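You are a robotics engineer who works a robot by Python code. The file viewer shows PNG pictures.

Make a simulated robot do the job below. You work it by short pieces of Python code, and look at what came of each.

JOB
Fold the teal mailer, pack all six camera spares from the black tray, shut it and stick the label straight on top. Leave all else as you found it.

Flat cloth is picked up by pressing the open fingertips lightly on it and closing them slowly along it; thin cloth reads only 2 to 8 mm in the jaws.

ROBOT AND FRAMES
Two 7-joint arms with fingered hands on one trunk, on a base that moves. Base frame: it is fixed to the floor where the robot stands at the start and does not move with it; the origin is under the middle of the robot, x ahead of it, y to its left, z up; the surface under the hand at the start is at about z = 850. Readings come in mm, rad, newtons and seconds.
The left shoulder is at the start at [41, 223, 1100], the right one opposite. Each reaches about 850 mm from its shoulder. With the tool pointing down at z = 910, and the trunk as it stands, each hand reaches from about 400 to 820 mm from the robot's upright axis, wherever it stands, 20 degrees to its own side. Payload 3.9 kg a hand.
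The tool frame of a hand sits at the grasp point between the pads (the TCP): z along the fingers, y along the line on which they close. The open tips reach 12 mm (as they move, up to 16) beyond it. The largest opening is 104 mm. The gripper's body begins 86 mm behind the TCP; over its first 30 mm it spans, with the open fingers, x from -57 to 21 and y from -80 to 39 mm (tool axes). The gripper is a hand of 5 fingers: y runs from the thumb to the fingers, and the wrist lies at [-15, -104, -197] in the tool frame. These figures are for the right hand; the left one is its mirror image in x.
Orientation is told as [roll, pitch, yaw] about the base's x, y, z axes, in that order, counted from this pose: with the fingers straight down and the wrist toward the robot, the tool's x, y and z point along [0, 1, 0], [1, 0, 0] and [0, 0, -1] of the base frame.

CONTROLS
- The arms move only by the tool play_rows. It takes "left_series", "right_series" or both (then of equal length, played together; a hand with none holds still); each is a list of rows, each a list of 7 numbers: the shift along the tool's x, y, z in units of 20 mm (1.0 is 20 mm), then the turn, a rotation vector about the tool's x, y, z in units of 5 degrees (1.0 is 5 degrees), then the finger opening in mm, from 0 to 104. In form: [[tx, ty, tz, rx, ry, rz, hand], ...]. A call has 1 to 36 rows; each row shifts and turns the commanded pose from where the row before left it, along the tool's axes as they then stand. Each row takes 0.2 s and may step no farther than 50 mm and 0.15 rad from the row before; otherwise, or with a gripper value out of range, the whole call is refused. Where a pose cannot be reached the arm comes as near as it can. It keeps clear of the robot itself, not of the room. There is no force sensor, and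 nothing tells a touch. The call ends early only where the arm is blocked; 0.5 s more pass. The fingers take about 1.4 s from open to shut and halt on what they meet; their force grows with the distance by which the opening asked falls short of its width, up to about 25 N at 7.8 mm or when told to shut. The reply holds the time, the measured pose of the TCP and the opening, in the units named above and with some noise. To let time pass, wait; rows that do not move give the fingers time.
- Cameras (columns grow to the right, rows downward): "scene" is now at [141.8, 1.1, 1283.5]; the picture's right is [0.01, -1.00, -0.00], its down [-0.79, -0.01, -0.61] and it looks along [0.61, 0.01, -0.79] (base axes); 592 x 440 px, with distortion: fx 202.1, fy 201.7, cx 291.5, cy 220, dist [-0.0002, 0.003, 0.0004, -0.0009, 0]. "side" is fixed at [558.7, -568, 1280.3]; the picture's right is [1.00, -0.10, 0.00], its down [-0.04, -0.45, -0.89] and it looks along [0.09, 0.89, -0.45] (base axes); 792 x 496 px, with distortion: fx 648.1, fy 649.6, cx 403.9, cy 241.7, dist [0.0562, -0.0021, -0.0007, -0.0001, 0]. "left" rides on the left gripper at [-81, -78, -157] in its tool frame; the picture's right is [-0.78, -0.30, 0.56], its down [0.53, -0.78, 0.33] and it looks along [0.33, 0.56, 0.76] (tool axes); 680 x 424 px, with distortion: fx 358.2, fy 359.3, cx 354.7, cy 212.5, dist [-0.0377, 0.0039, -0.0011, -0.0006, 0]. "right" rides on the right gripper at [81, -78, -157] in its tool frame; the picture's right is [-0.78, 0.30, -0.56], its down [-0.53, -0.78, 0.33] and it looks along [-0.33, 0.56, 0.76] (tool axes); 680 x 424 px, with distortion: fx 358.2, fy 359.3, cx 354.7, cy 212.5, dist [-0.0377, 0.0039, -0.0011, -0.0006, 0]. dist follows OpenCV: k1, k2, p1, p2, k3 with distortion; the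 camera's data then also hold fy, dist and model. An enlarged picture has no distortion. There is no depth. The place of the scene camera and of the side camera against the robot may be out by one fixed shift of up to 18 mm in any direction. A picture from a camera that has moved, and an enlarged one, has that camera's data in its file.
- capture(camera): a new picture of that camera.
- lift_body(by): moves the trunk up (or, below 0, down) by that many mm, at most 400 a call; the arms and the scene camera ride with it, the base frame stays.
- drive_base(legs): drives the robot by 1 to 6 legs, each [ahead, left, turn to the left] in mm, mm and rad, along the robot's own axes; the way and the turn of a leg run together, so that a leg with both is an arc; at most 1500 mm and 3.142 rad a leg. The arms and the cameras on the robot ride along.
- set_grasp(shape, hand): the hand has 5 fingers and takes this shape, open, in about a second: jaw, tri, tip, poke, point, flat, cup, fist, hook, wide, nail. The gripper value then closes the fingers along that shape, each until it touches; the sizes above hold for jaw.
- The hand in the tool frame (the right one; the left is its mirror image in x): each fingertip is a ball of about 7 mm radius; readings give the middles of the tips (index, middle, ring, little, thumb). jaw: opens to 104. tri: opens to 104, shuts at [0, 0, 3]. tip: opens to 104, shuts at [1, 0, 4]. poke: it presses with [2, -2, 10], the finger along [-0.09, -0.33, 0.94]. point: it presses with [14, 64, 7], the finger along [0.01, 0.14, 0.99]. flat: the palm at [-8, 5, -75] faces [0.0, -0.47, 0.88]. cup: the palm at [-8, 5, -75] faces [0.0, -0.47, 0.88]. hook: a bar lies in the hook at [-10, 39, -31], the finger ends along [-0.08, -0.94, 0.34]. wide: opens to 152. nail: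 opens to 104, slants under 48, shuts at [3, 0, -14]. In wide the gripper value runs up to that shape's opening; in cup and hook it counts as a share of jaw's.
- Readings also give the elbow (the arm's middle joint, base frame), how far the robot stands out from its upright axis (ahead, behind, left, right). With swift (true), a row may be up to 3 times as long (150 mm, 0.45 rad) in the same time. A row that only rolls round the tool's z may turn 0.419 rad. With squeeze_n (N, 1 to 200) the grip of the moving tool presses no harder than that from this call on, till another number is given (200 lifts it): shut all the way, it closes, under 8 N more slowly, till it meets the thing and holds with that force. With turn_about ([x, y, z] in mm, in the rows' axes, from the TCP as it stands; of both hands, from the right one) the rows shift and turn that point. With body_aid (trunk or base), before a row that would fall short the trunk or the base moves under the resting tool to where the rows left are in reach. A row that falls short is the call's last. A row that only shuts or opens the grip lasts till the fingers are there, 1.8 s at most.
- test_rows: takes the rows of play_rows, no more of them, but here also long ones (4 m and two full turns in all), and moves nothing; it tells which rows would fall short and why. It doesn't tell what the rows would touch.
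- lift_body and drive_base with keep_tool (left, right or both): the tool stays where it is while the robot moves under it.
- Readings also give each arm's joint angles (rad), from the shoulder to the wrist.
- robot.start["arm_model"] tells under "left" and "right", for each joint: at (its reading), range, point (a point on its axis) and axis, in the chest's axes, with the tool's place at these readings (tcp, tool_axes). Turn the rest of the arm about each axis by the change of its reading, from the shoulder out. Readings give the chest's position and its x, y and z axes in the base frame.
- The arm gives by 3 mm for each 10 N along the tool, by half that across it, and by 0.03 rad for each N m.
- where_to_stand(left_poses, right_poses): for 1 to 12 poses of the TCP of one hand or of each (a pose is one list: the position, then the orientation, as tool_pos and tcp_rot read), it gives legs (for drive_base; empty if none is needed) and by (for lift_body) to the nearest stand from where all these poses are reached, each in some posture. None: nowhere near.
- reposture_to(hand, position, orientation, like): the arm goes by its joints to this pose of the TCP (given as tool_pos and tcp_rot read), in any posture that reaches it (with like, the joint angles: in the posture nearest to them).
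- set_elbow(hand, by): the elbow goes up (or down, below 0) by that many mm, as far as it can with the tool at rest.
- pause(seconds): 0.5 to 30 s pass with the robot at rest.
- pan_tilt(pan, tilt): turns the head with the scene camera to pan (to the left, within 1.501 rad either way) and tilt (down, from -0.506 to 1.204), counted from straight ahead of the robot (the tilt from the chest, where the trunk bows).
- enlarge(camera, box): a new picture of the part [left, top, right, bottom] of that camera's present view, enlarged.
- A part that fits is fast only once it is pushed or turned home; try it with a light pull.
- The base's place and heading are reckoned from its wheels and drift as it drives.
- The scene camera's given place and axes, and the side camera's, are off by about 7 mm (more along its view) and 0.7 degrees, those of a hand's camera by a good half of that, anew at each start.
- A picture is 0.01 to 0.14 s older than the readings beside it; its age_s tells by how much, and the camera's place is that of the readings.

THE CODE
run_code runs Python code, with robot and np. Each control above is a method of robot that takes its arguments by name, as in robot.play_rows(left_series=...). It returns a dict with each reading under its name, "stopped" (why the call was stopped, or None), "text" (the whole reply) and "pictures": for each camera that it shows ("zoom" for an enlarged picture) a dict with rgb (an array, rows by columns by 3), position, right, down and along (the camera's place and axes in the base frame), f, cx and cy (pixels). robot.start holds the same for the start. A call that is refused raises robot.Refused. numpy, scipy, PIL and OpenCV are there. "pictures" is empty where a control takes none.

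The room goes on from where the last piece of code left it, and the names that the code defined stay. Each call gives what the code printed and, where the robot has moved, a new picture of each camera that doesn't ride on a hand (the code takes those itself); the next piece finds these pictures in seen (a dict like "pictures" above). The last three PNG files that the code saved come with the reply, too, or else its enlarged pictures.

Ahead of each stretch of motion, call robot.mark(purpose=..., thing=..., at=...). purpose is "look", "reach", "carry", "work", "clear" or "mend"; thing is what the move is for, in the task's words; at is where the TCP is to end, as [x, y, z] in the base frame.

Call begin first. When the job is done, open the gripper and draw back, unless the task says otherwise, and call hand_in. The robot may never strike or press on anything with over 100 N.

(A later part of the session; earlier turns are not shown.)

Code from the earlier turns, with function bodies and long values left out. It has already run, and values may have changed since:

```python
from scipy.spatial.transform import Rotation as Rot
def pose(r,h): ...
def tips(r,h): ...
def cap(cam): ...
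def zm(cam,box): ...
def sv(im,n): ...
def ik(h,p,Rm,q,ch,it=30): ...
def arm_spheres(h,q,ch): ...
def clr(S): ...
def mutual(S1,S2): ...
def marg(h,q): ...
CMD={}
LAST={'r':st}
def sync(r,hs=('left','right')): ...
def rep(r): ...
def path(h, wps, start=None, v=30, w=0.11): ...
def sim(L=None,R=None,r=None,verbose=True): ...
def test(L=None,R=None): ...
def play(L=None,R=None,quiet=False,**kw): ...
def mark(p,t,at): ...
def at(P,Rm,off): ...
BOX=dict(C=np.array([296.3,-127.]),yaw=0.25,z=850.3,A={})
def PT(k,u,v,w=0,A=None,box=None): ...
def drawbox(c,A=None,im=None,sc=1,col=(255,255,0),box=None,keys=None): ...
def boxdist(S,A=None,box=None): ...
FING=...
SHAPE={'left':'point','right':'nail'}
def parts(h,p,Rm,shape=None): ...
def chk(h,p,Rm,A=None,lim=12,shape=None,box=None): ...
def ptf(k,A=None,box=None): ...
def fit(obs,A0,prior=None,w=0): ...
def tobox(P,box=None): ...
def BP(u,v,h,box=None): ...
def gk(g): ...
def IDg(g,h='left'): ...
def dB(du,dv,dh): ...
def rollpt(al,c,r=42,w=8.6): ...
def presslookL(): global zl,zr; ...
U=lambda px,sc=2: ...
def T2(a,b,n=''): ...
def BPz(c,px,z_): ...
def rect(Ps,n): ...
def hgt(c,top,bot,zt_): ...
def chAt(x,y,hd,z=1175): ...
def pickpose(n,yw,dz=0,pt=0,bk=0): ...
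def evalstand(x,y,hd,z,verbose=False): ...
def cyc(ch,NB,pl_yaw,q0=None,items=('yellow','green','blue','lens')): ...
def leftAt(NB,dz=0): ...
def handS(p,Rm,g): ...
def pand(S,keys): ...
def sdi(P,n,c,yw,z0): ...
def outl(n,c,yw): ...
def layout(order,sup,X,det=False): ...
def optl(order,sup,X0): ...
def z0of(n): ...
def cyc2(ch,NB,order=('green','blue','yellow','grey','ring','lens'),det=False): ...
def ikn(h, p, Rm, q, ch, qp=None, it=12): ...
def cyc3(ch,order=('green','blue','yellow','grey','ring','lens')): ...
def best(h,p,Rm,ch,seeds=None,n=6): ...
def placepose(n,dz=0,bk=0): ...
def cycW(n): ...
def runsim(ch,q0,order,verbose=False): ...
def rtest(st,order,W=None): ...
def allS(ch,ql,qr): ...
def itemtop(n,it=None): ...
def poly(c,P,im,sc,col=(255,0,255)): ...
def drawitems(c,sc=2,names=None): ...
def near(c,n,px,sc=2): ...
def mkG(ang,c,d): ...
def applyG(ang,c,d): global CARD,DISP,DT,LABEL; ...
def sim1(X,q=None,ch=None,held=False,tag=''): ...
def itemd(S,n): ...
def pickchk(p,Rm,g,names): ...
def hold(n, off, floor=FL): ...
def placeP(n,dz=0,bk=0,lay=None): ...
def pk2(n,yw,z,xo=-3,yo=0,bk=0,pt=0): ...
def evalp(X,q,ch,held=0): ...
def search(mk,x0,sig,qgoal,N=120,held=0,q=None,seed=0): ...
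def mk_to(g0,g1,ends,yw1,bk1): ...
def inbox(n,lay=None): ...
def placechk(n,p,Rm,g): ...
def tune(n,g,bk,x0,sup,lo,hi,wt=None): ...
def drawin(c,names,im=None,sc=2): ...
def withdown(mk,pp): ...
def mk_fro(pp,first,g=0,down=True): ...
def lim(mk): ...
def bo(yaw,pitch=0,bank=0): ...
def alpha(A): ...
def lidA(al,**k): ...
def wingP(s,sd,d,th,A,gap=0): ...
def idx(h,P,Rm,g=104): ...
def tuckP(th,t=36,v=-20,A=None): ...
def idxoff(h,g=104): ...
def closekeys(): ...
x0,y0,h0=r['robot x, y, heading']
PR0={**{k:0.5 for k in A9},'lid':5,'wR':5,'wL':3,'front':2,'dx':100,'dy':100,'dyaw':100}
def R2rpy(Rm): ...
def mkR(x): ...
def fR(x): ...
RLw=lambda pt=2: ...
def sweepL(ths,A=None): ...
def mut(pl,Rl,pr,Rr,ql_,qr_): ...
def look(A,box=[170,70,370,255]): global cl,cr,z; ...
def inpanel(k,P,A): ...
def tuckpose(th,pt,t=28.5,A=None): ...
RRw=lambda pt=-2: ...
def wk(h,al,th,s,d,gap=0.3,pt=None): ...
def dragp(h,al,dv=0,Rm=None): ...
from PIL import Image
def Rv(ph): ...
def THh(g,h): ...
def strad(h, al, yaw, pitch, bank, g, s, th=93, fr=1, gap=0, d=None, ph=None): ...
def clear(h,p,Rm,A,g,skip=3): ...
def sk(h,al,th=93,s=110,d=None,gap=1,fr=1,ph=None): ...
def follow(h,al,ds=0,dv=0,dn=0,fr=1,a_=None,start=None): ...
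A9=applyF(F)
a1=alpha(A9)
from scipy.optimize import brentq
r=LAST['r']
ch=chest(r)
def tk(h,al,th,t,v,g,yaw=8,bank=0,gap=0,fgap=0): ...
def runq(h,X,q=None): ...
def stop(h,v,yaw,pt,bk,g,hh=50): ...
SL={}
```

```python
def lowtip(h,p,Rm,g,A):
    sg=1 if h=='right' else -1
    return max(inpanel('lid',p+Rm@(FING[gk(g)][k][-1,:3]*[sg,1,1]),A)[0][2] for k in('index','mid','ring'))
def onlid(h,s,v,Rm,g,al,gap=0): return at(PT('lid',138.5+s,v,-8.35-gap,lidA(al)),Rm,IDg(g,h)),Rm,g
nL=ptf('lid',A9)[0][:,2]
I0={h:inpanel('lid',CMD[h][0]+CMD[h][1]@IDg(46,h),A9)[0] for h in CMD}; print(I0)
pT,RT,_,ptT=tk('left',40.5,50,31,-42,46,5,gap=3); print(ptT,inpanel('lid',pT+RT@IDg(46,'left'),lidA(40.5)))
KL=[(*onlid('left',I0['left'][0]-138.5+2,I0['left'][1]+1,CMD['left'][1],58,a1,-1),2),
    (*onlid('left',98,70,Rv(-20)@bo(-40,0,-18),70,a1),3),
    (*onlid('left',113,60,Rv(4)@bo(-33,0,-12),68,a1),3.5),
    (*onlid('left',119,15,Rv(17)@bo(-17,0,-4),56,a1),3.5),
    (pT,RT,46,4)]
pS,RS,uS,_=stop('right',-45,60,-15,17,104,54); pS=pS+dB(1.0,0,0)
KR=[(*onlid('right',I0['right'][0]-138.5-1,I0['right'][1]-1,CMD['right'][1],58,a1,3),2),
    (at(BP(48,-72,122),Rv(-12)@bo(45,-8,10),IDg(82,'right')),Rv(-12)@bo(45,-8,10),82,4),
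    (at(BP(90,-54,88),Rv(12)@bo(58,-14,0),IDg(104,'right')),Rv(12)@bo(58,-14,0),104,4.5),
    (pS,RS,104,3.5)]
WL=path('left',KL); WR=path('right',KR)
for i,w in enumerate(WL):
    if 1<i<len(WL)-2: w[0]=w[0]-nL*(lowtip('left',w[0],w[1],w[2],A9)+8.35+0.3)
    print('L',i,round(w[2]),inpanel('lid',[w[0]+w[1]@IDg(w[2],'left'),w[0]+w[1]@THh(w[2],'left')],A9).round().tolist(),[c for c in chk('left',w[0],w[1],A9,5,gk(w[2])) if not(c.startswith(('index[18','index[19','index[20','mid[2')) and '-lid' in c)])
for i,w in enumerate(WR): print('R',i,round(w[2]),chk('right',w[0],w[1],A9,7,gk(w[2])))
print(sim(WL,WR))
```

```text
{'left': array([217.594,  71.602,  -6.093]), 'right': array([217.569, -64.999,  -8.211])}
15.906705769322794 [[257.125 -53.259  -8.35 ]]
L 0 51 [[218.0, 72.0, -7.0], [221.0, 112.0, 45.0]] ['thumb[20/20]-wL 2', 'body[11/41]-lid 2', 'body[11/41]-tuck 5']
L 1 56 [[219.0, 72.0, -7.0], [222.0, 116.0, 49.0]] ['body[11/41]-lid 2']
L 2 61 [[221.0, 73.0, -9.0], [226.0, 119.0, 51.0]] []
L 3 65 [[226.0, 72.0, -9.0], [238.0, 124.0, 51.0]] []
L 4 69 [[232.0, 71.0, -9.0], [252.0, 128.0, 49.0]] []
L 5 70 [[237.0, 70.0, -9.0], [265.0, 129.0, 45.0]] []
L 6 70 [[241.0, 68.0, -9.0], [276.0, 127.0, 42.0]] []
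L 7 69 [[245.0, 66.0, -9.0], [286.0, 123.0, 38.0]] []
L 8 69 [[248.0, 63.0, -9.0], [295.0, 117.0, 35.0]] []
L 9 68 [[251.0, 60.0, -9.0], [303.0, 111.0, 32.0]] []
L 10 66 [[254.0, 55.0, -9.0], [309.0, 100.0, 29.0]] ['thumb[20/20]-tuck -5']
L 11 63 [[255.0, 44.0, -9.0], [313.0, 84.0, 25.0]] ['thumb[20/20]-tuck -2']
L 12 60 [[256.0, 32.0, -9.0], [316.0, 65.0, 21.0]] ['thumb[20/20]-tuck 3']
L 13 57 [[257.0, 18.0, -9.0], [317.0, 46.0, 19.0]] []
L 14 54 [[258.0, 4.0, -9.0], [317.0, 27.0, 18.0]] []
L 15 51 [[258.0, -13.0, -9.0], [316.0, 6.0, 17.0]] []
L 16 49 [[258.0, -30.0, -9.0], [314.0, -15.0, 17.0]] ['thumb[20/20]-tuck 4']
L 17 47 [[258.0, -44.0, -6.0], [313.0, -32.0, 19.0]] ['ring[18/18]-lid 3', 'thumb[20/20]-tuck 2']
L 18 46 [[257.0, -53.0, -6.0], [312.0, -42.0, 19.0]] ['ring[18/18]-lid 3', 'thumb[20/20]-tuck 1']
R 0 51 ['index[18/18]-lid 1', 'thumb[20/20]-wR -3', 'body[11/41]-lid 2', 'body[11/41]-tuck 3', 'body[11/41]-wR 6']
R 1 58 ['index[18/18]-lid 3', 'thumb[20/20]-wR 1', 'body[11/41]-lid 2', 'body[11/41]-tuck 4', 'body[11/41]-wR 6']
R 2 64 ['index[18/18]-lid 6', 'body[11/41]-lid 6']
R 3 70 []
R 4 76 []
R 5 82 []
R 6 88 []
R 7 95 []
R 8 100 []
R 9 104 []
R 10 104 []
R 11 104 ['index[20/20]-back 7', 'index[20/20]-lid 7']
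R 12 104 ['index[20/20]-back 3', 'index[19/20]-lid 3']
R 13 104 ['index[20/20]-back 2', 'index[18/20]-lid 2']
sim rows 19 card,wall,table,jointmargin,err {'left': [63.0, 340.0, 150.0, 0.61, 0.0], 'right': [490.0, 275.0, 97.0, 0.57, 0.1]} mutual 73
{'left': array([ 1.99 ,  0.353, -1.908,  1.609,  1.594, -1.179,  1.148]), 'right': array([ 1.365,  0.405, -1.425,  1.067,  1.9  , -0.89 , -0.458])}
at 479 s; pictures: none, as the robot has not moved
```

```python
KL=[(*onlid('left',I0['left'][0]-138.5+3,I0['left'][1]+1,Rv(3)@CMD['left'][1],58,a1,-1),2),
    (*onlid('left',100,72,Rv(-14)@bo(-40,0,-18),68,a1),3.5),
    (*onlid('left',117,66,Rv(14)@bo(-33,0,-10),68,a1),4),
    (*onlid('left',121,20,Rv(21)@bo(-19,0,-3),57,a1),3.5),
    (pT,RT,46,4)]
WL=path('left',KL)
for i,w in enumerate(WL):
    if 1<i<len(WL)-2: w[0]=w[0]-nL*(lowtip('left',w[0],w[1],w[2],A9)+8.35-0.5)
    print('L',i,round(w[2]),inpanel('lid',[w[0]+w[1]@IDg(w[2],'left'),w[0]+w[1]@THh(w[2],'left')],A9).round().tolist(),[c for c in chk('left',w[0],w[1],A9,6,gk(w[2])) if not(c.startswith(('index[18','index[19','index[20','mid[2')) and '-lid' in c)])
q=sim(WL,WR); print(q); test(WL,WR)
X2=path('left',[(*tk('left',al,th,31,-42,46,5)[:2],46,2) for al,th in ((39,60),(36,76),(33,92),(31,106),(25,106),(19,106))],start=WL[-1]); print(sim(WL+X2,WR))
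```

```text
L 0 52 [[219.0, 72.0, -7.0], [223.0, 113.0, 45.0]] ['thumb[20/20]-wL 2', 'body[11/41]-lid 3', 'body[11/41]-tuck 6']
L 1 58 [[221.0, 73.0, -7.0], [227.0, 117.0, 50.0]] ['body[11/41]-lid 6']
L 2 62 [[224.0, 73.0, -8.0], [236.0, 121.0, 51.0]] []
L 3 66 [[230.0, 73.0, -8.0], [250.0, 126.0, 49.0]] []
L 4 68 [[236.0, 72.0, -8.0], [265.0, 129.0, 45.0]] []
L 5 68 [[241.0, 71.0, -8.0], [277.0, 129.0, 39.0]] []
L 6 68 [[246.0, 70.0, -8.0], [289.0, 127.0, 34.0]] []
L 7 68 [[250.0, 69.0, -8.0], [301.0, 123.0, 29.0]] []
L 8 68 [[254.0, 67.0, -8.0], [310.0, 119.0, 24.0]] []
L 9 68 [[256.0, 64.0, -8.0], [317.0, 112.0, 22.0]] []
L 10 65 [[258.0, 53.0, -8.0], [320.0, 95.0, 19.0]] ['ring[18/18]-lid 6']
L 11 61 [[259.0, 37.0, -8.0], [321.0, 72.0, 17.0]] ['ring[18/18]-lid 6']
L 12 57 [[260.0, 20.0, -8.0], [321.0, 49.0, 15.0]] ['ring[18/18]-lid 5']
L 13 54 [[259.0, 1.0, -8.0], [320.0, 25.0, 15.0]] ['ring[18/18]-lid 5']
L 14 50 [[259.0, -21.0, -8.0], [317.0, -3.0, 15.0]] ['ring[18/18]-lid 5']
L 15 48 [[258.0, -41.0, -7.0], [314.0, -28.0, 18.0]] ['ring[18/18]-lid 3', 'thumb[20/20]-tuck 3']
L 16 46 [[257.0, -53.0, -6.0], [312.0, -42.0, 19.0]] ['ring[18/18]-lid 3', 'thumb[20/20]-tuck 1']
sim rows 17 card,wall,table,jointmargin,err {'left': [64.0, 332.0, 152.0, 0.61, 0.0], 'right': [490.0, 275.0, 97.0, 0.57, 0.1]} mutual 73
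{'left': array([ 1.997,  0.351, -1.918,  1.609,  1.601, -1.172,  1.148]), 'right': array([ 1.365,  0.405, -1.425,  1.067,  1.9  , -0.89 , -0.458])}
every row is in reach
left fingertips at the last pose, as now bent (base frame): [[417.0, -154.0, 999.0], [422.0, -137.0, 998.0], [428.0, -122.0, 1002.0], [438.0, -108.0, 1012.0], [363.0, -131.0, 1016.0]]
right fingertips at the last pose, as now bent (base frame): [[490.0, -185.0, 901.0], [502.0, -196.0, 897.0], [515.0, -207.0, 897.0], [528.0, -218.0, 904.0], [452.0, -233.0, 894.0]]
sim rows 29 card,wall,table,jointmargin,err {'left': [64.0, 332.0, 152.0, 0.39, 0.0], 'right': [490.0, 275.0, 97.0, 0.57, 0.1]} mutual 70
{'left': array([ 1.889,  0.325, -2.175,  2.111,  0.427, -1.35 ,  2.062]), 'right': array([ 1.365,  0.405, -1.425,  1.067,  1.9  , -0.89 , -0.458])}
at 479 s; pictures: scene, side
```

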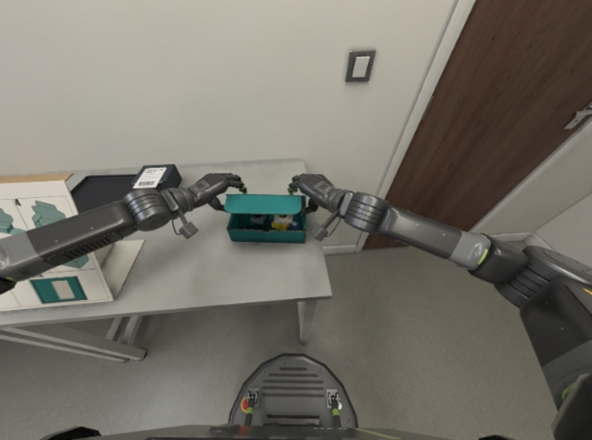

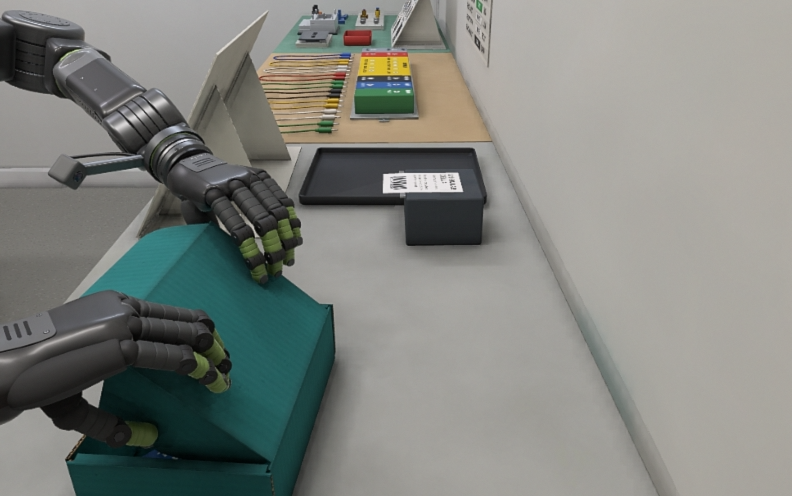

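```python
mark('reach','tuck flap of the lid, with the other hand behind the mailer',WL[-1][0]); r=play(WL,WR); SHAPE['right']='j104'
A10=lidA(40.5)
print(inpanel('lid',tips(r,'left'),A10).round(1), tobox(tips(r,'right')).round(1))
look(A10)
```

```text
clock: 483.1
left_tool_pos: [389.8, -122.3, 1026.6]
left_tcp_rot: [-0.032, 0.261, -0.306]
left_grip_width: 46.5
left_shape: jaw
left_fingertips: [[-5.6, 24.9, 3.6], [10.7, 19.8, 0.9], [28.7, 23.0, -0.3], [41.7, 25.0, -11.4], [20.0, -39.4, -1.2]]
left_joint angles: [1.995, 0.426, -1.861, 1.667, 1.573, -1.213, 1.129]
left_elbow: [260.7, 197.4, 1282.0]
right_tool_pos: [477.8, -239.2, 900.6]
right_tcp_rot: [0.288, -0.129, 0.84]
right_grip_width: 103.4
right_shape: jaw
right_fingertips: [[6.2, 58.2, 3.1], [-11.3, 59.0, 3.8], [-28.4, 58.8, 0.3], [-42.5, 56.6, -19.8], [-1.1, -60.4, 1.7]]
right_joint angles: [1.326, 0.412, -1.332, 0.967, 1.96, -0.993, -0.616]
right_elbow: [154.7, -471.4, 1089.2]
left joints allow a turn about the tool's z of: [2.269, -1.92]
right joints allow a turn about the tool's z of: [2.443, -0.524]
trunk travel left (down, up): [-288.0, 103.0]
robot x, y, heading: [-101.6, -86.8, -0.171]
stands out: [675.0, 375.0, 412.0, 409.0]
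chest position: [-119.2, -80.7, 1173.6]
chest axes: [[0.985, -0.1681, -0.0391], [0.1682, 0.9857, -0.0008], [0.0387, -0.0058, 0.9992]]
head pan, tilt: [0.009, 0.801]
stopped in row 17 (left hand): the arm was blocked; the commanded pose is now the measured one
t 483.1 stopped stopped in row 17 (left hand): the arm was blocked; the commanded pose is now the measured one
  left [ 389.8 -122.3 1026.6] err [-1.6 17.6 16. ] [-0.6 -0.7 -0.8] g 46.5 q [2.0, 0.43, -1.86, 1.67, 1.57, -1.21, 1.13] clr (169, 375, 230)
  right [ 477.8 -239.2  900.6] err [  3.2 -28.5   0.7] [2.1 0.4 2.5] g 103.4 q [1.33, 0.41, -1.33, 0.97, 1.96, -0.99, -0.62] clr (555, 270, 107)
[[276.  -35.9 -15.5]
 [280.2 -19.1 -16.4]
 [276.1  -1.5 -19.6]
 [277.8  11.2 -31. ]
 [333.3  -3.7   6.6]] [[  89.9  -71.6   56.1]
 [ 105.   -78.7   50.6]
 [ 119.9  -87.5   49.1]
 [ 134.4 -100.8   63.9]
 [  36.7 -176.6   40.1]]
at 483 s; pictures: scene, side, a.png, b.png, c.png
```

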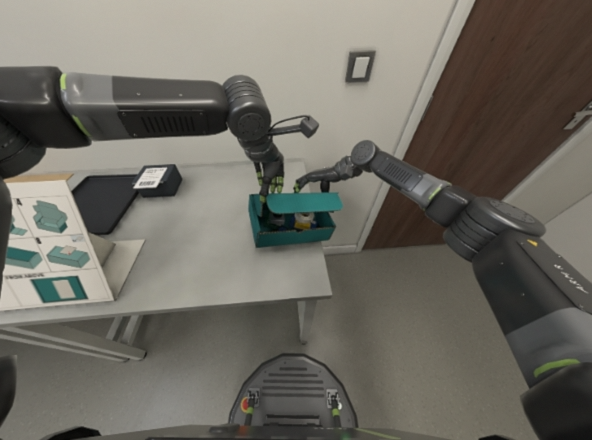

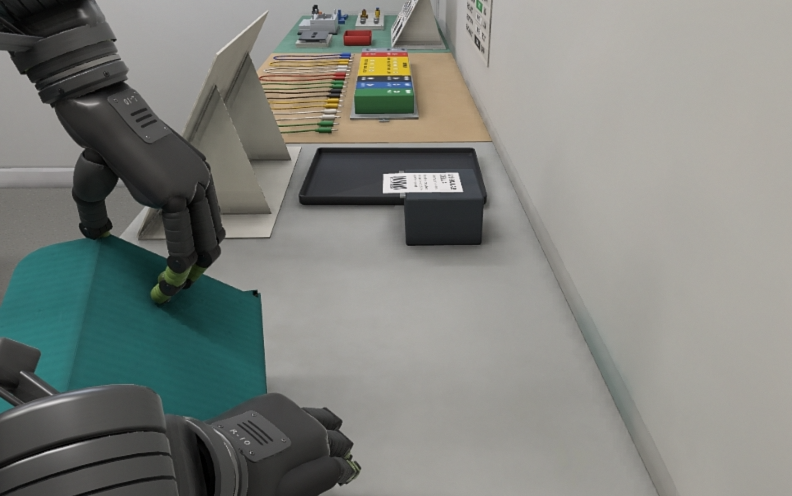

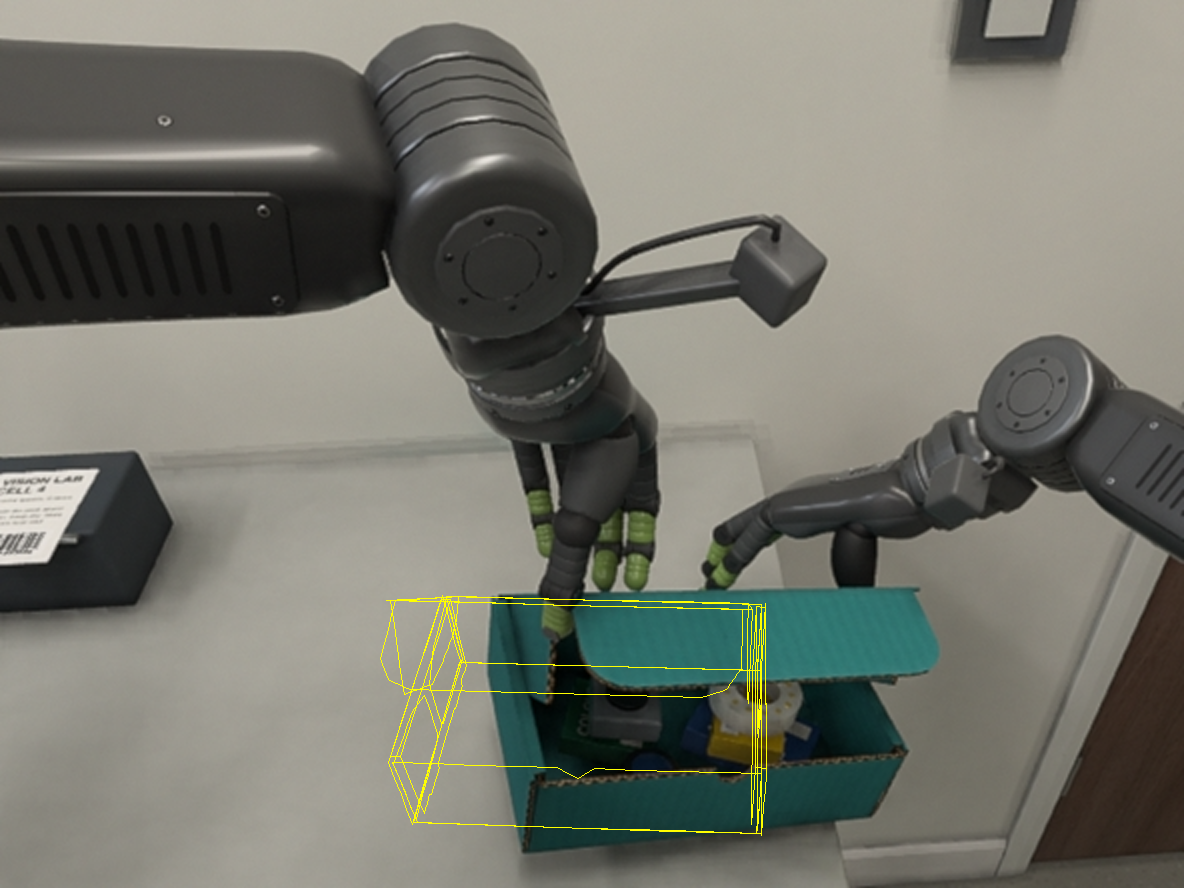

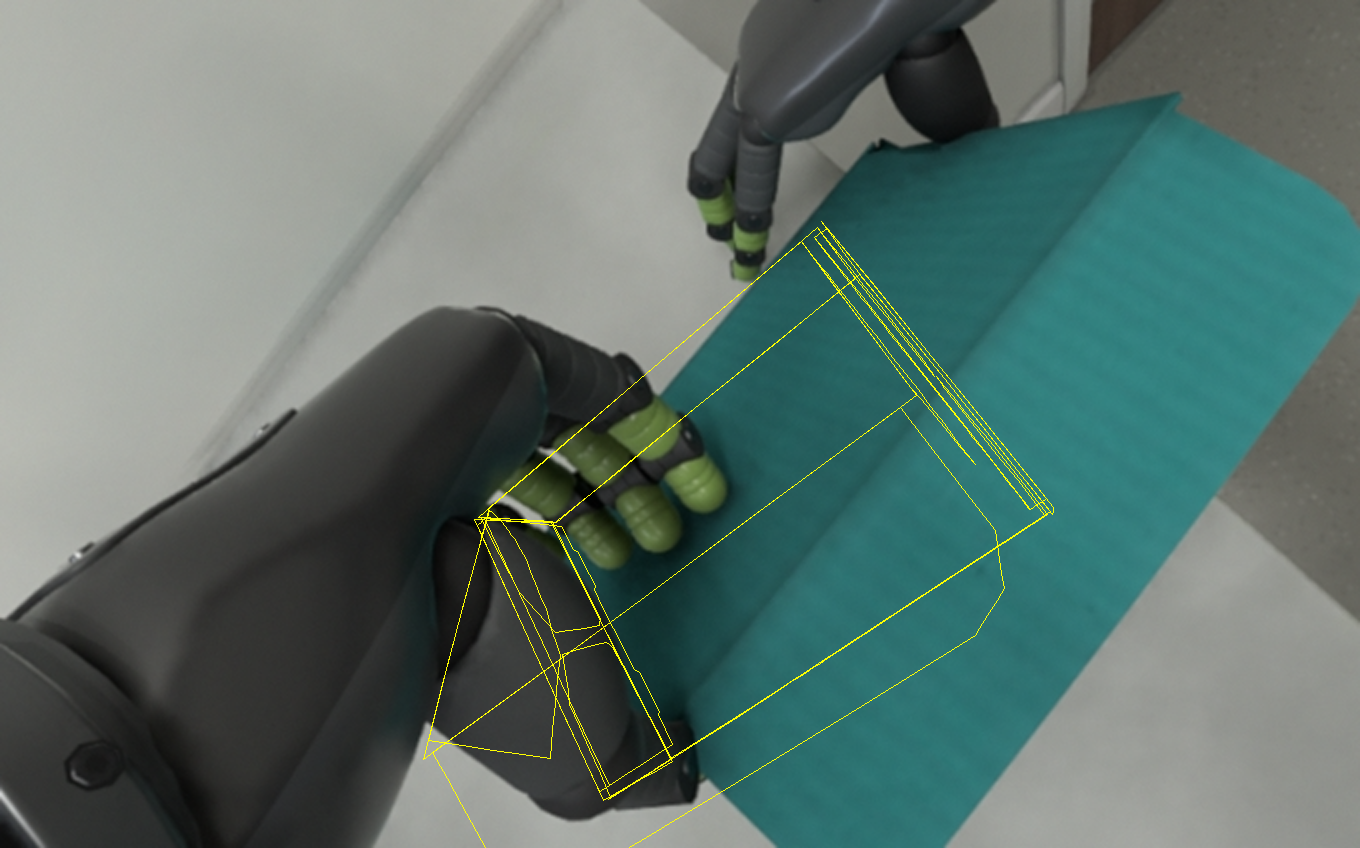

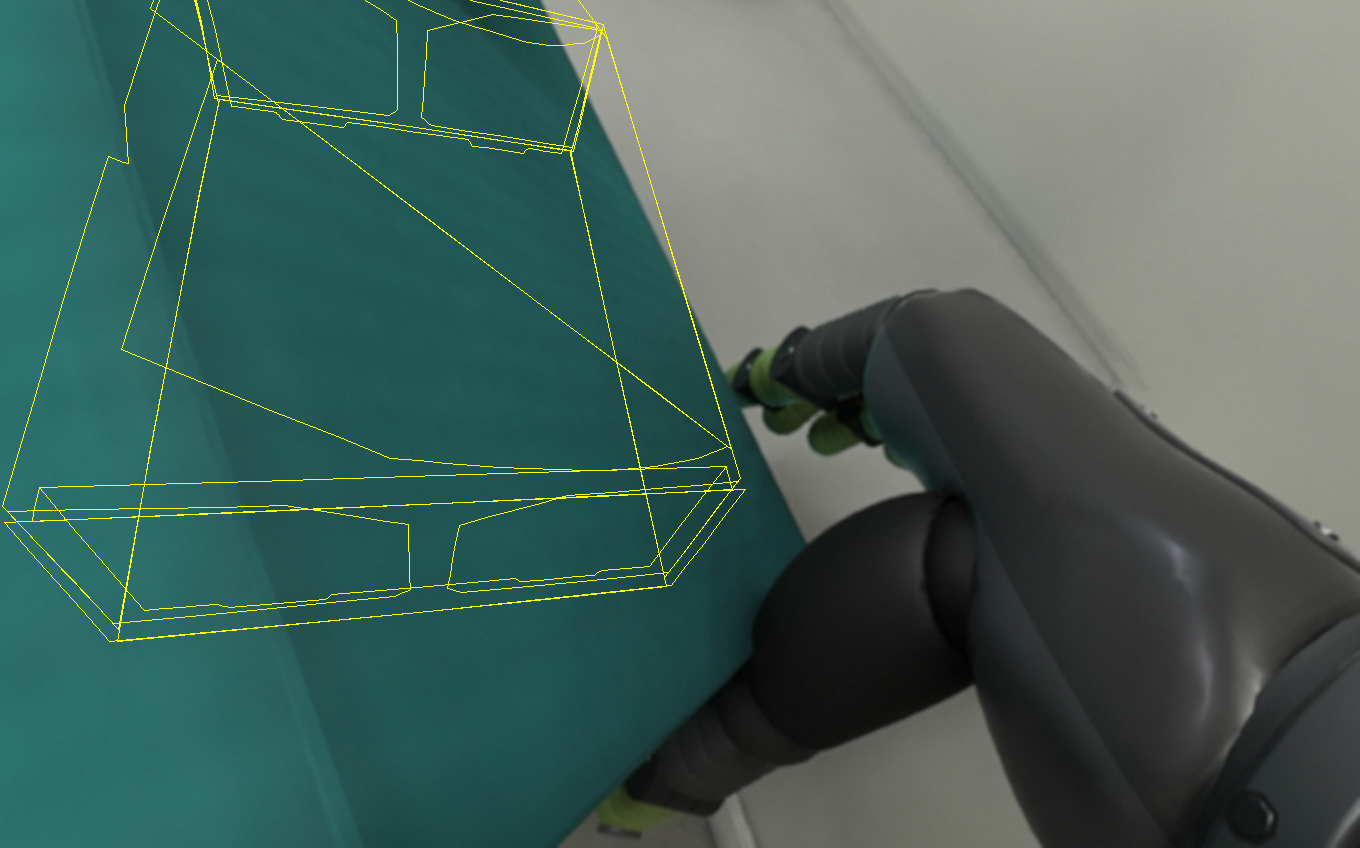

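```python
Rl=dict(r)
z=zm('scene',[220,130,380,260]); cl=cap('left'); cr=cap('right'); sd=cap('side')
Image.fromarray(z['rgb']).resize((z['rgb'].shape[1]*2,z['rgb'].shape[0]*2),Image.LANCZOS).save('a.png')
z2=zm('scene',[240,180,290,230]); Image.fromarray(z2['rgb']).resize((1184,880),Image.LANCZOS).save('b.png')
zs=zm('side',[0,170,300,360]); Image.fromarray(zs['rgb']).resize((1188,744),Image.LANCZOS).save('c.png')
```

```text
at 483 s; pictures: a.png, b.png, c.png
```

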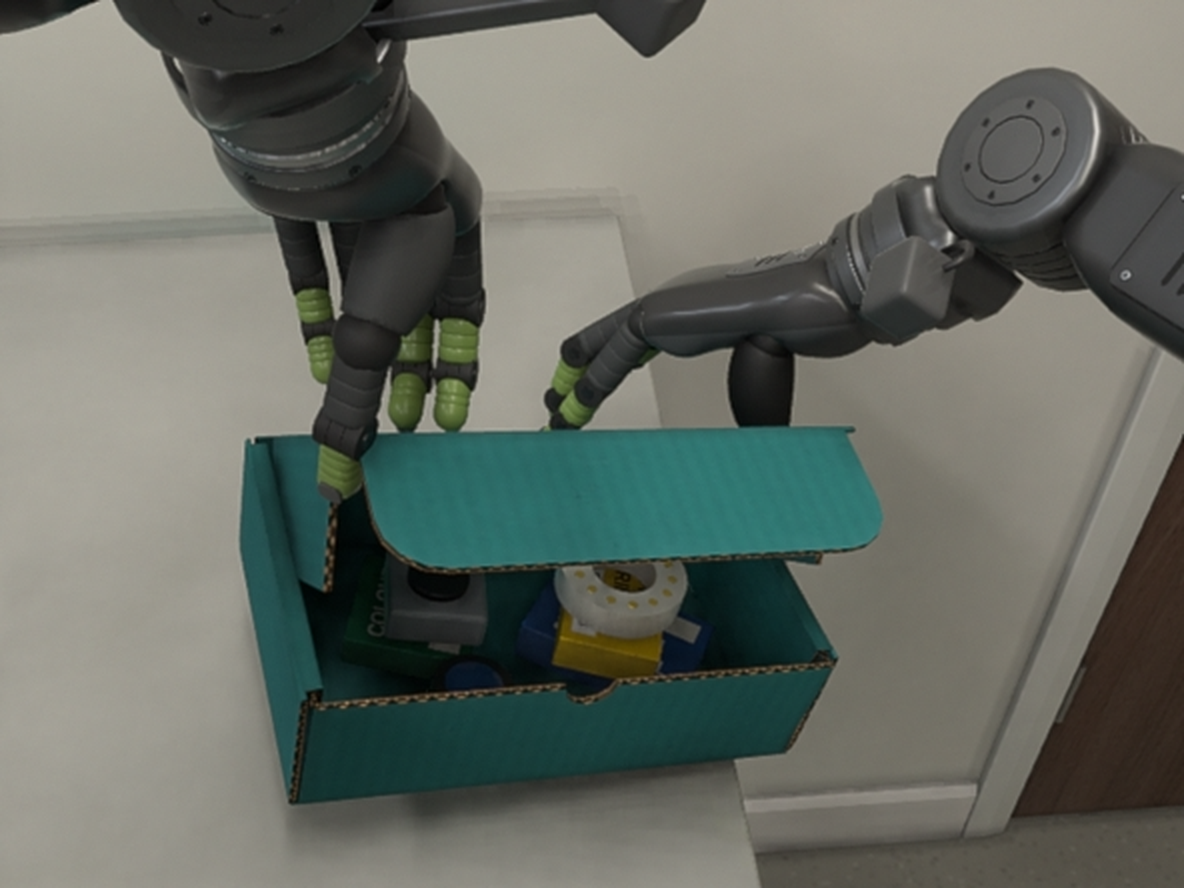

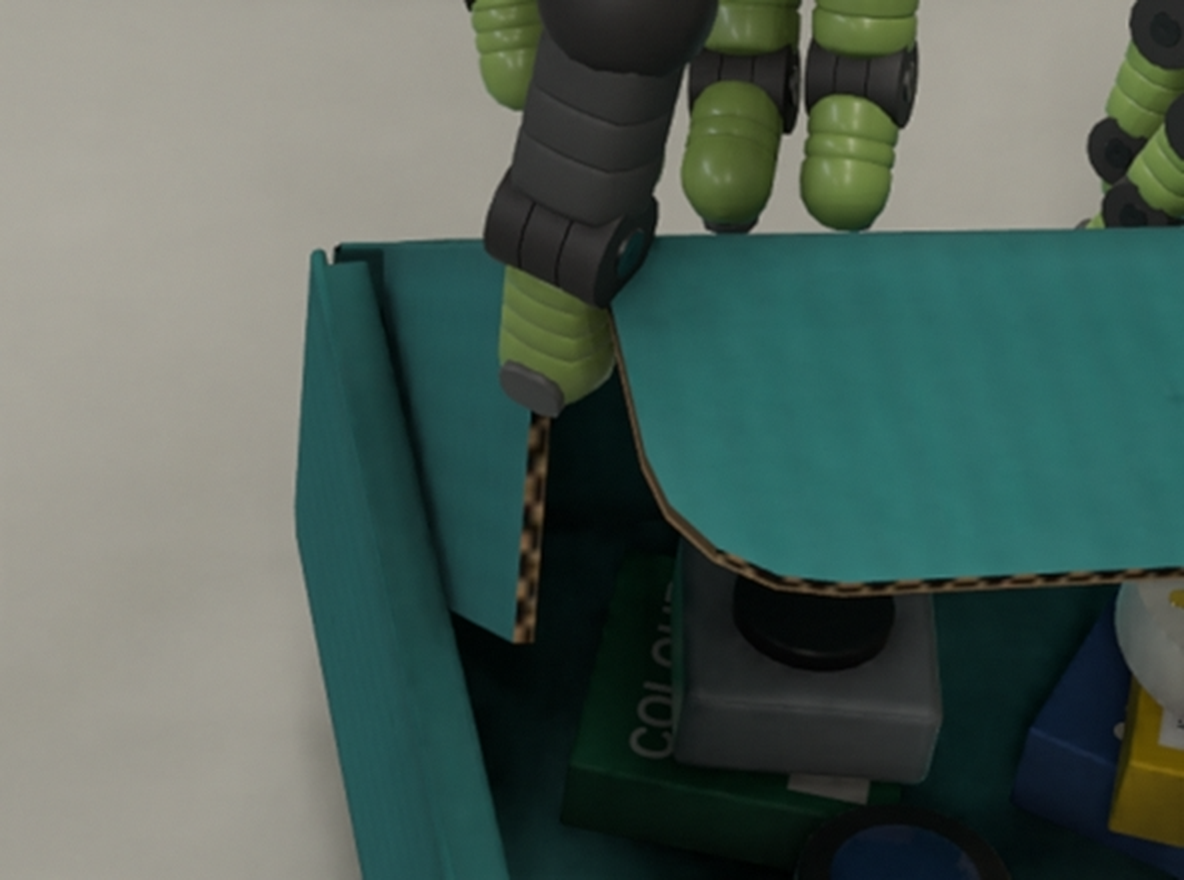

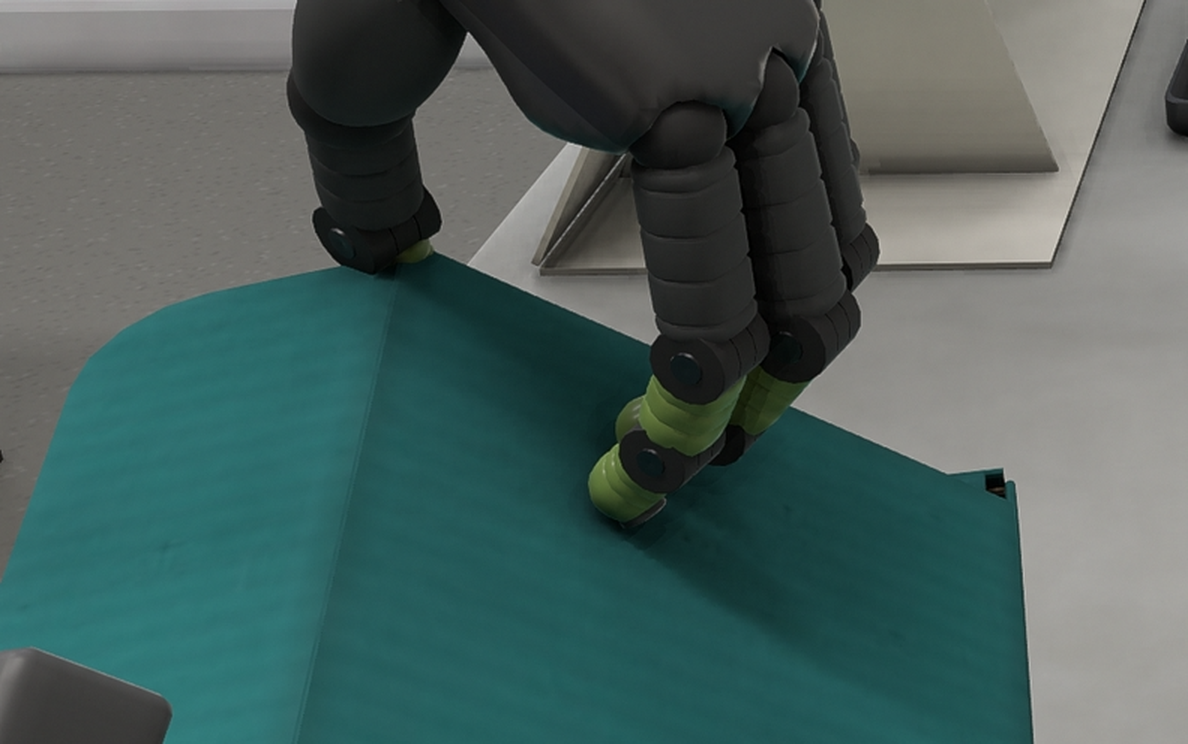

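```python
oZ=(z,2,[('base',-73.5,112,293,801),('base',-73.5,-112,787,752),('front',-138.5,110.3,307,707),('front',-138.5,-110.3,833,659),('base',73.5,114,241,540),('lid',282.5,-101.3,853,429),('wL',256,156.5,329,591),('wR',256,-156.5,818,561),('back',138.5,110.3,256,440),('front',-138.5,11,567,685),('front',-138.5,-11,617,681)])
oL=(cl,2,[('lid',282.5,-101.3,1179,95),('back',138.5,-110.3,876,146)])
oS=(zs,1.5,[('back',138.5,110.3,1012,487),('lid',282.5,101.3,432,252)])
X0={**A9,'dx':-10,'dy':-65,'dyaw':8,'tx':5,'ty':0,'dz':5}
PRt={**PR0,'wL':2,'wR':2,'lid':15,'back':0.5,'tuck':1,'front':1,'tx':30,'ty':30,'dz':30}
for o in ([oZ],[oZ,oL,oS]): F=fit(o,X0,prior=PRt)
for u,v in ((-73.5,113.3),(73.5,113.3),(-73.5,-113.3),(73.5,-113.3),(0,0)): P=PT('base',u,v,0,F); print(u,v,P.round(1),'edge y',round(-234-0.07*(P[0]-180),1))
print('L in lid',inpanel('lid',tips(r,'left'),F).round(1)); print('L in tuck',inpanel('tuck',tips(r,'left'),F)[4].round(1)); print('R in base',inpanel('base',tips(r,'right'),F).round(1))
print(chk('right',*pose(r,'right'),F,8,'j104'))
sv(drawbox(z,F,sc=2),'a.png'); sv(drawbox(cl,F,sc=2),'b.png'); sv(drawbox(cr,F,sc=2),'c.png')
```

```text
{'back': 89.5, 'lid': 49.9, 'front': 87.7, 'oR': 90.0, 'sR': 84.0, 'iR': 96.0, 'eBR': 90.0, 'eFR': 90.0, 'eFL': 90.0, 'eBL': 90.0, 'oL': 90.1, 'sL': 84.0, 'iL': 96.0, 'wR': 90.7, 'wL': 89.6, 'tuck': 50.0, 'dx': -32.8, 'dy': -52.4, 'dyaw': 17.5, 'tx': 11.5, 'ty': -1.3, 'dz': 28.1} rms 0.91 max 2.3
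{'back': 89.3, 'lid': 50.3, 'front': 87.0, 'oR': 90.0, 'sR': 84.0, 'iR': 96.0, 'eBR': 90.0, 'eFR': 90.0, 'eFL': 90.0, 'eBL': 90.0, 'oL': 90.1, 'sL': 84.0, 'iL': 96.0, 'wR': 89.8, 'wL': 89.4, 'tuck': 50.0, 'dx': -31.6, 'dy': -52.4, 'dyaw': 17.4, 'tx': 11.7, 'ty': -0.5, 'dz': 25.3} rms 1.77 max 7.1
-73.5 113.3 [320.9 -53.4 898.4] edge y -243.9
73.5 113.3 [467.1 -38.  899.7] edge y -254.1
-73.5 -113.3 [ 344.5 -274.   852.5] edge y -245.5
73.5 -113.3 [ 490.7 -258.7  853.8] edge y -255.7
0 0 [ 405.8 -156.   876.1] edge y -249.8
L in lid [[233.6  48.8  -9.2]
 [231.6  65.9 -10.8]
 [221.6  80.8 -14.8]
 [219.   92.9 -26.7]
 [275.2 100.   12.2]]
L in tuck [287.2 100.   13.5]
R in base [[ 101.6  -39.3   38.7]
 [ 113.8  -51.5   35.5]
 [ 125.4  -64.5   36.5]
 [ 135.4  -78.2   54.4]
 [  19.2 -125.    40.8]]
['thumb[17/20]-eBR 3', 'thumb[15/20]-oR 0', 'thumb[15/20]-sR 0', 'thumb[15/20]-iR 7']
at 483 s; pictures: a.png, b.png, c.png
```

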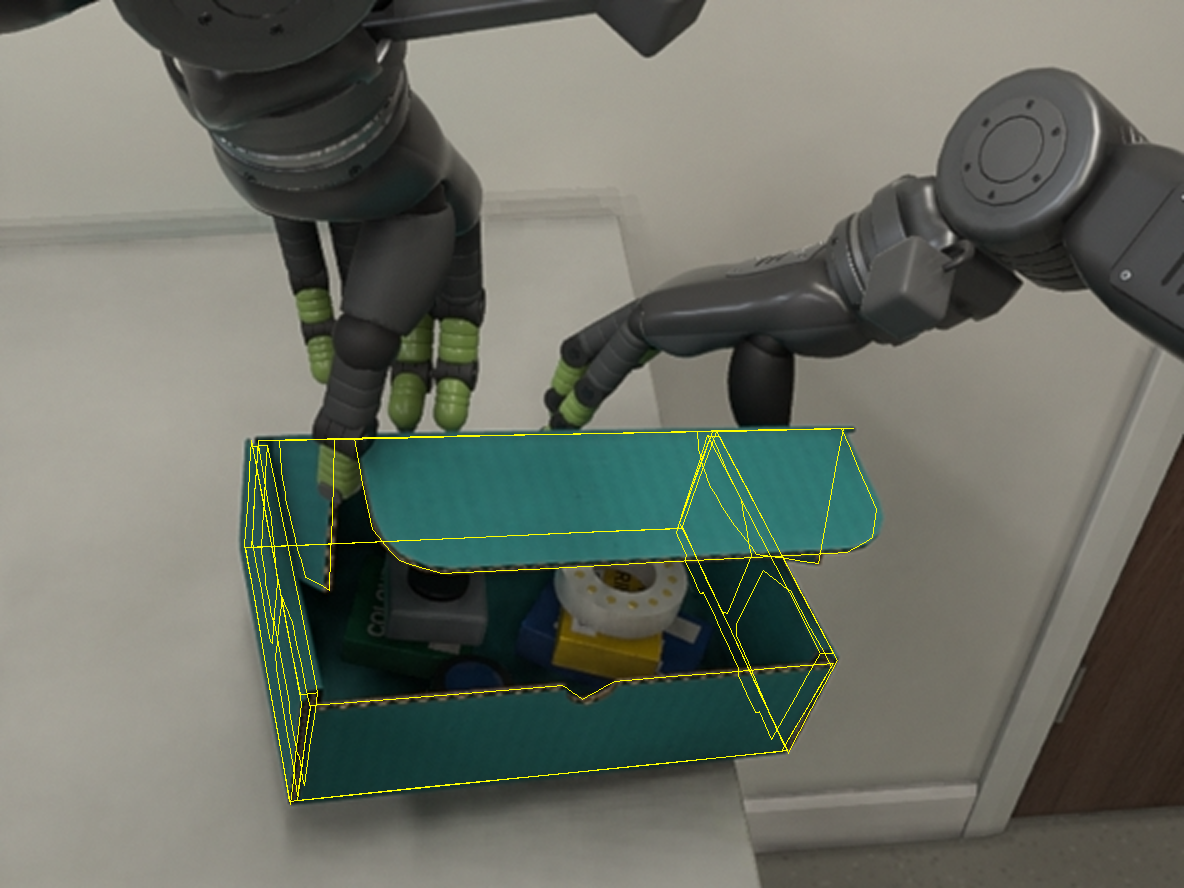

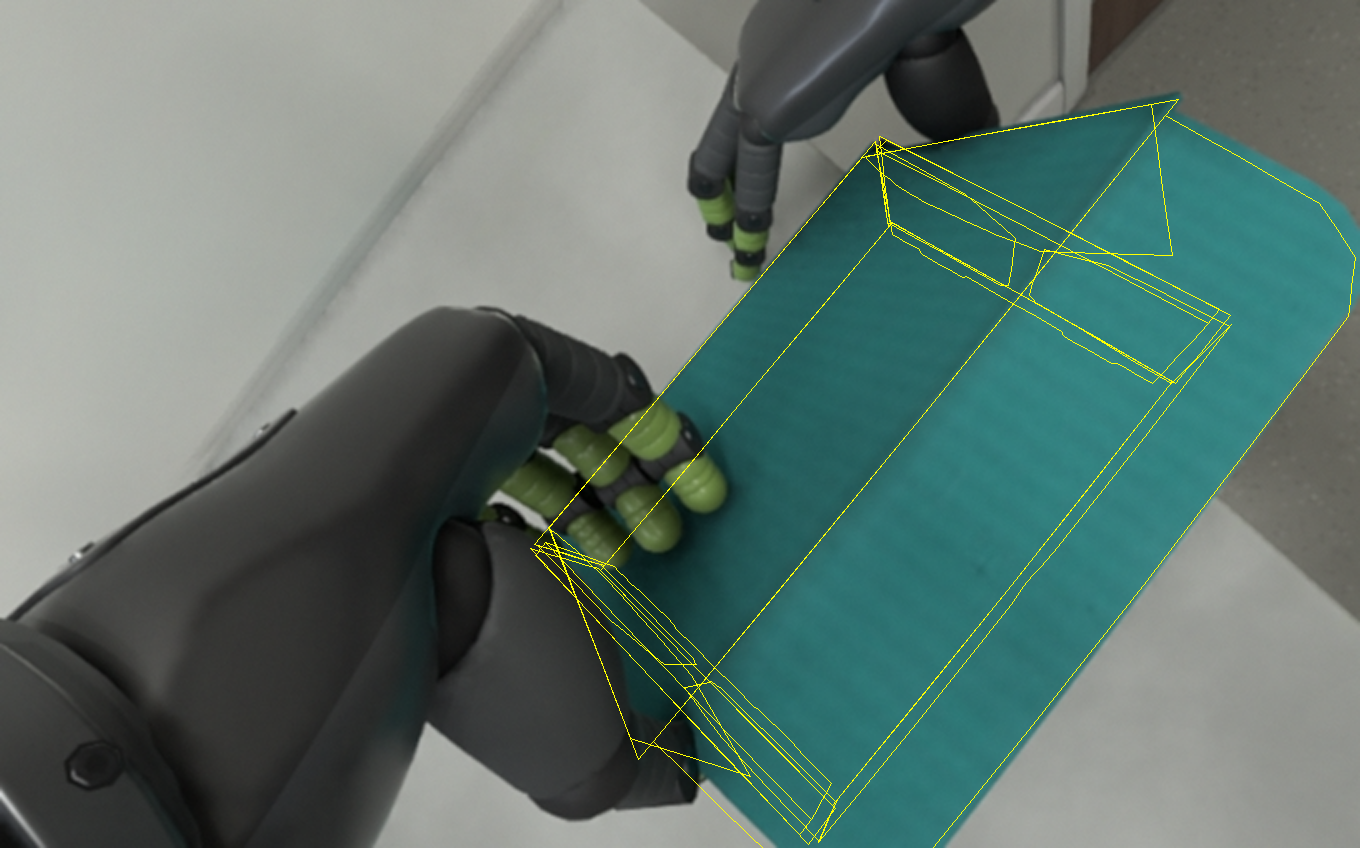

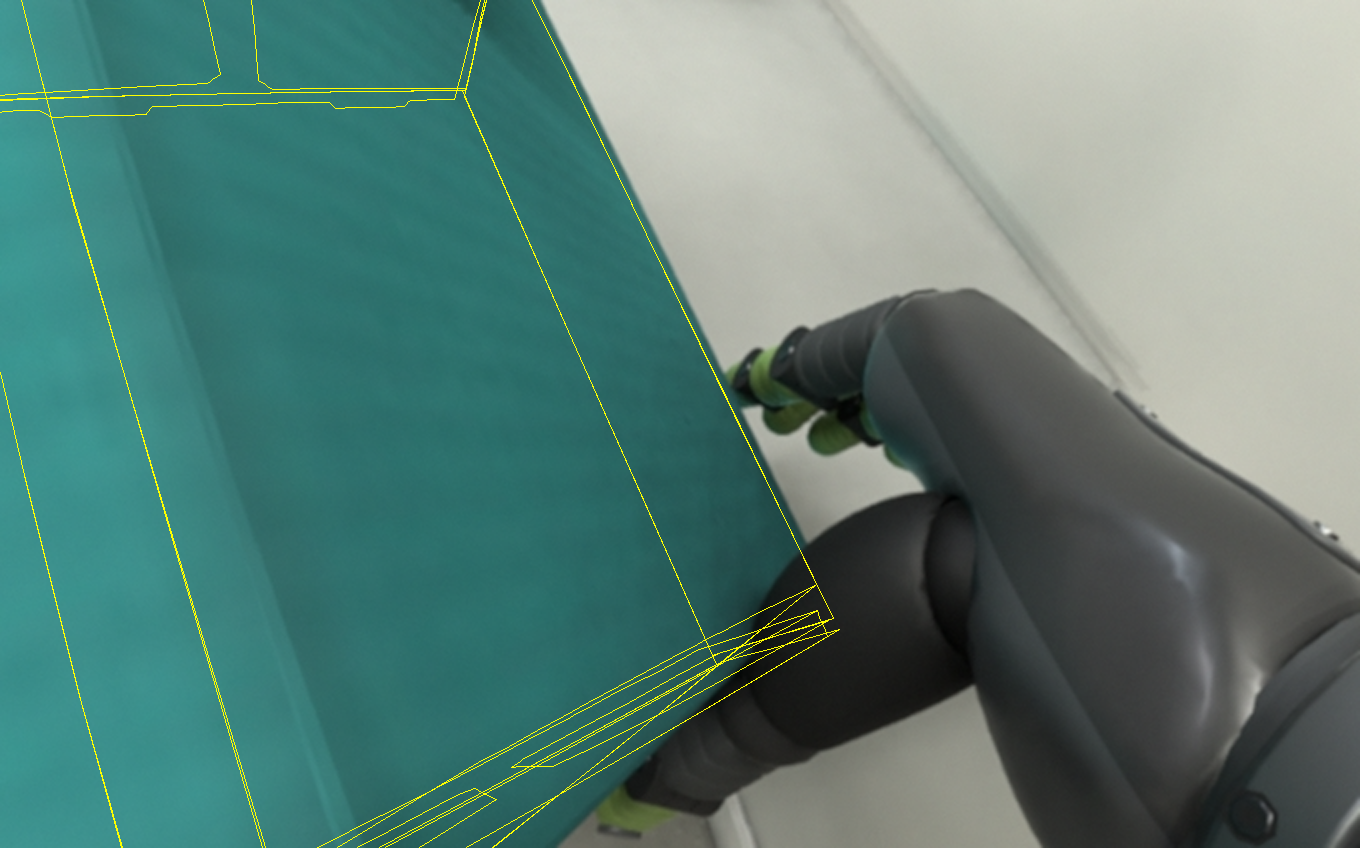

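```python
sync(Rl); CMD['left'][2]=46.; CMD['right'][2]=104.
r=robot.pause(0.5); LAST['r']=r; rep(r); print(r['left_fingertips'],r['right_fingertips'])
Ft=dict(F); Rb0,tb0=ptf('base',Ft); print(tb0,BOX['yaw']+Ft['dyaw'])
def boxT(roll,c,yaw,dz=0):
    # box rolled about its right bottom edge; c = middle of that edge
    Rb=Rot.from_euler('ZYX',np.radians([yaw,Ft['ty']*roll/Ft['tx'],roll])).as_matrix(); t=np.array([c[0],c[1],c[2]])-Rb@[0,-113.3,0]; return Rb,t
e0=PT('base',0,-113.3,0,Ft); print('edge',e0.round(1))
y0=BOX['yaw']+Ft['dyaw']; pc=np.array([32,-114.7,62.])
def both(roll,c,yaw,slack):
    Rb,t=boxT(roll,c,yaw); D=Rb@Rb0.T
    pl=t+D@(CMD['left'][0]-tb0)+slack*Rb[:,1]; RlL=D@CMD['left'][1]
    Dz=Rot.from_euler('z',np.radians(yaw-y0)).as_matrix(); c0_=tb0+Rb0@pc; c1=t+Rb@pc
    return (pl,RlL,46),(c1+Dz@(CMD['right'][0]-c0_),Dz@CMD['right'][1],104),Rb,t
KS=[(8.5,e0+[0,6,0],y0-1,2),(4,e0+[1,18,-0.5],y0-3,4),(0.3,[e0[0]+3,e0[1]+36,852],y0-6,6),(0,[e0[0]+4,e0[1]+58,851.5],y0-10,7),(0,[e0[0]+4,e0[1]+76,851.5],y0-13,8)]
KL=[];KR=[]
for k in KS:
    a,b,Rb,t=both(*k); KL.append((*a,2.6)); KR.append((*b,2.6))
    bx={'C':t[:2],'yaw':k[2],'z':t[2],'A':BOX['A']}; Ak={**A9,'tx':k[0]}
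    print(k[0],t.round(),a[0].round(),b[0].round(),chk('right',b[0],b[1],Ak,8,'j104',bx),[round(float((t+Rb@[u,-113.3,0])[1]+234+0.07*((t+Rb@[u,-113.3,0])[0]-180))) for u in (-73.5,73.5)])
WL=path('left',KL); WR=path('right',KR); print(sim(WL,WR)); test(WL,WR)
```

```text
Traceback (most recent call last):
  File "code309", line 2, in <module>
    r=robot.pause(0.5); LAST['r']=r; rep(r); print(r['left_fingertips'],r['right_fingertips'])
TypeError: Robot.__getattr__.<locals>.call() takes 0 positional arguments but 1 was given
at 483 s; pictures: none, as the robot has not moved
```

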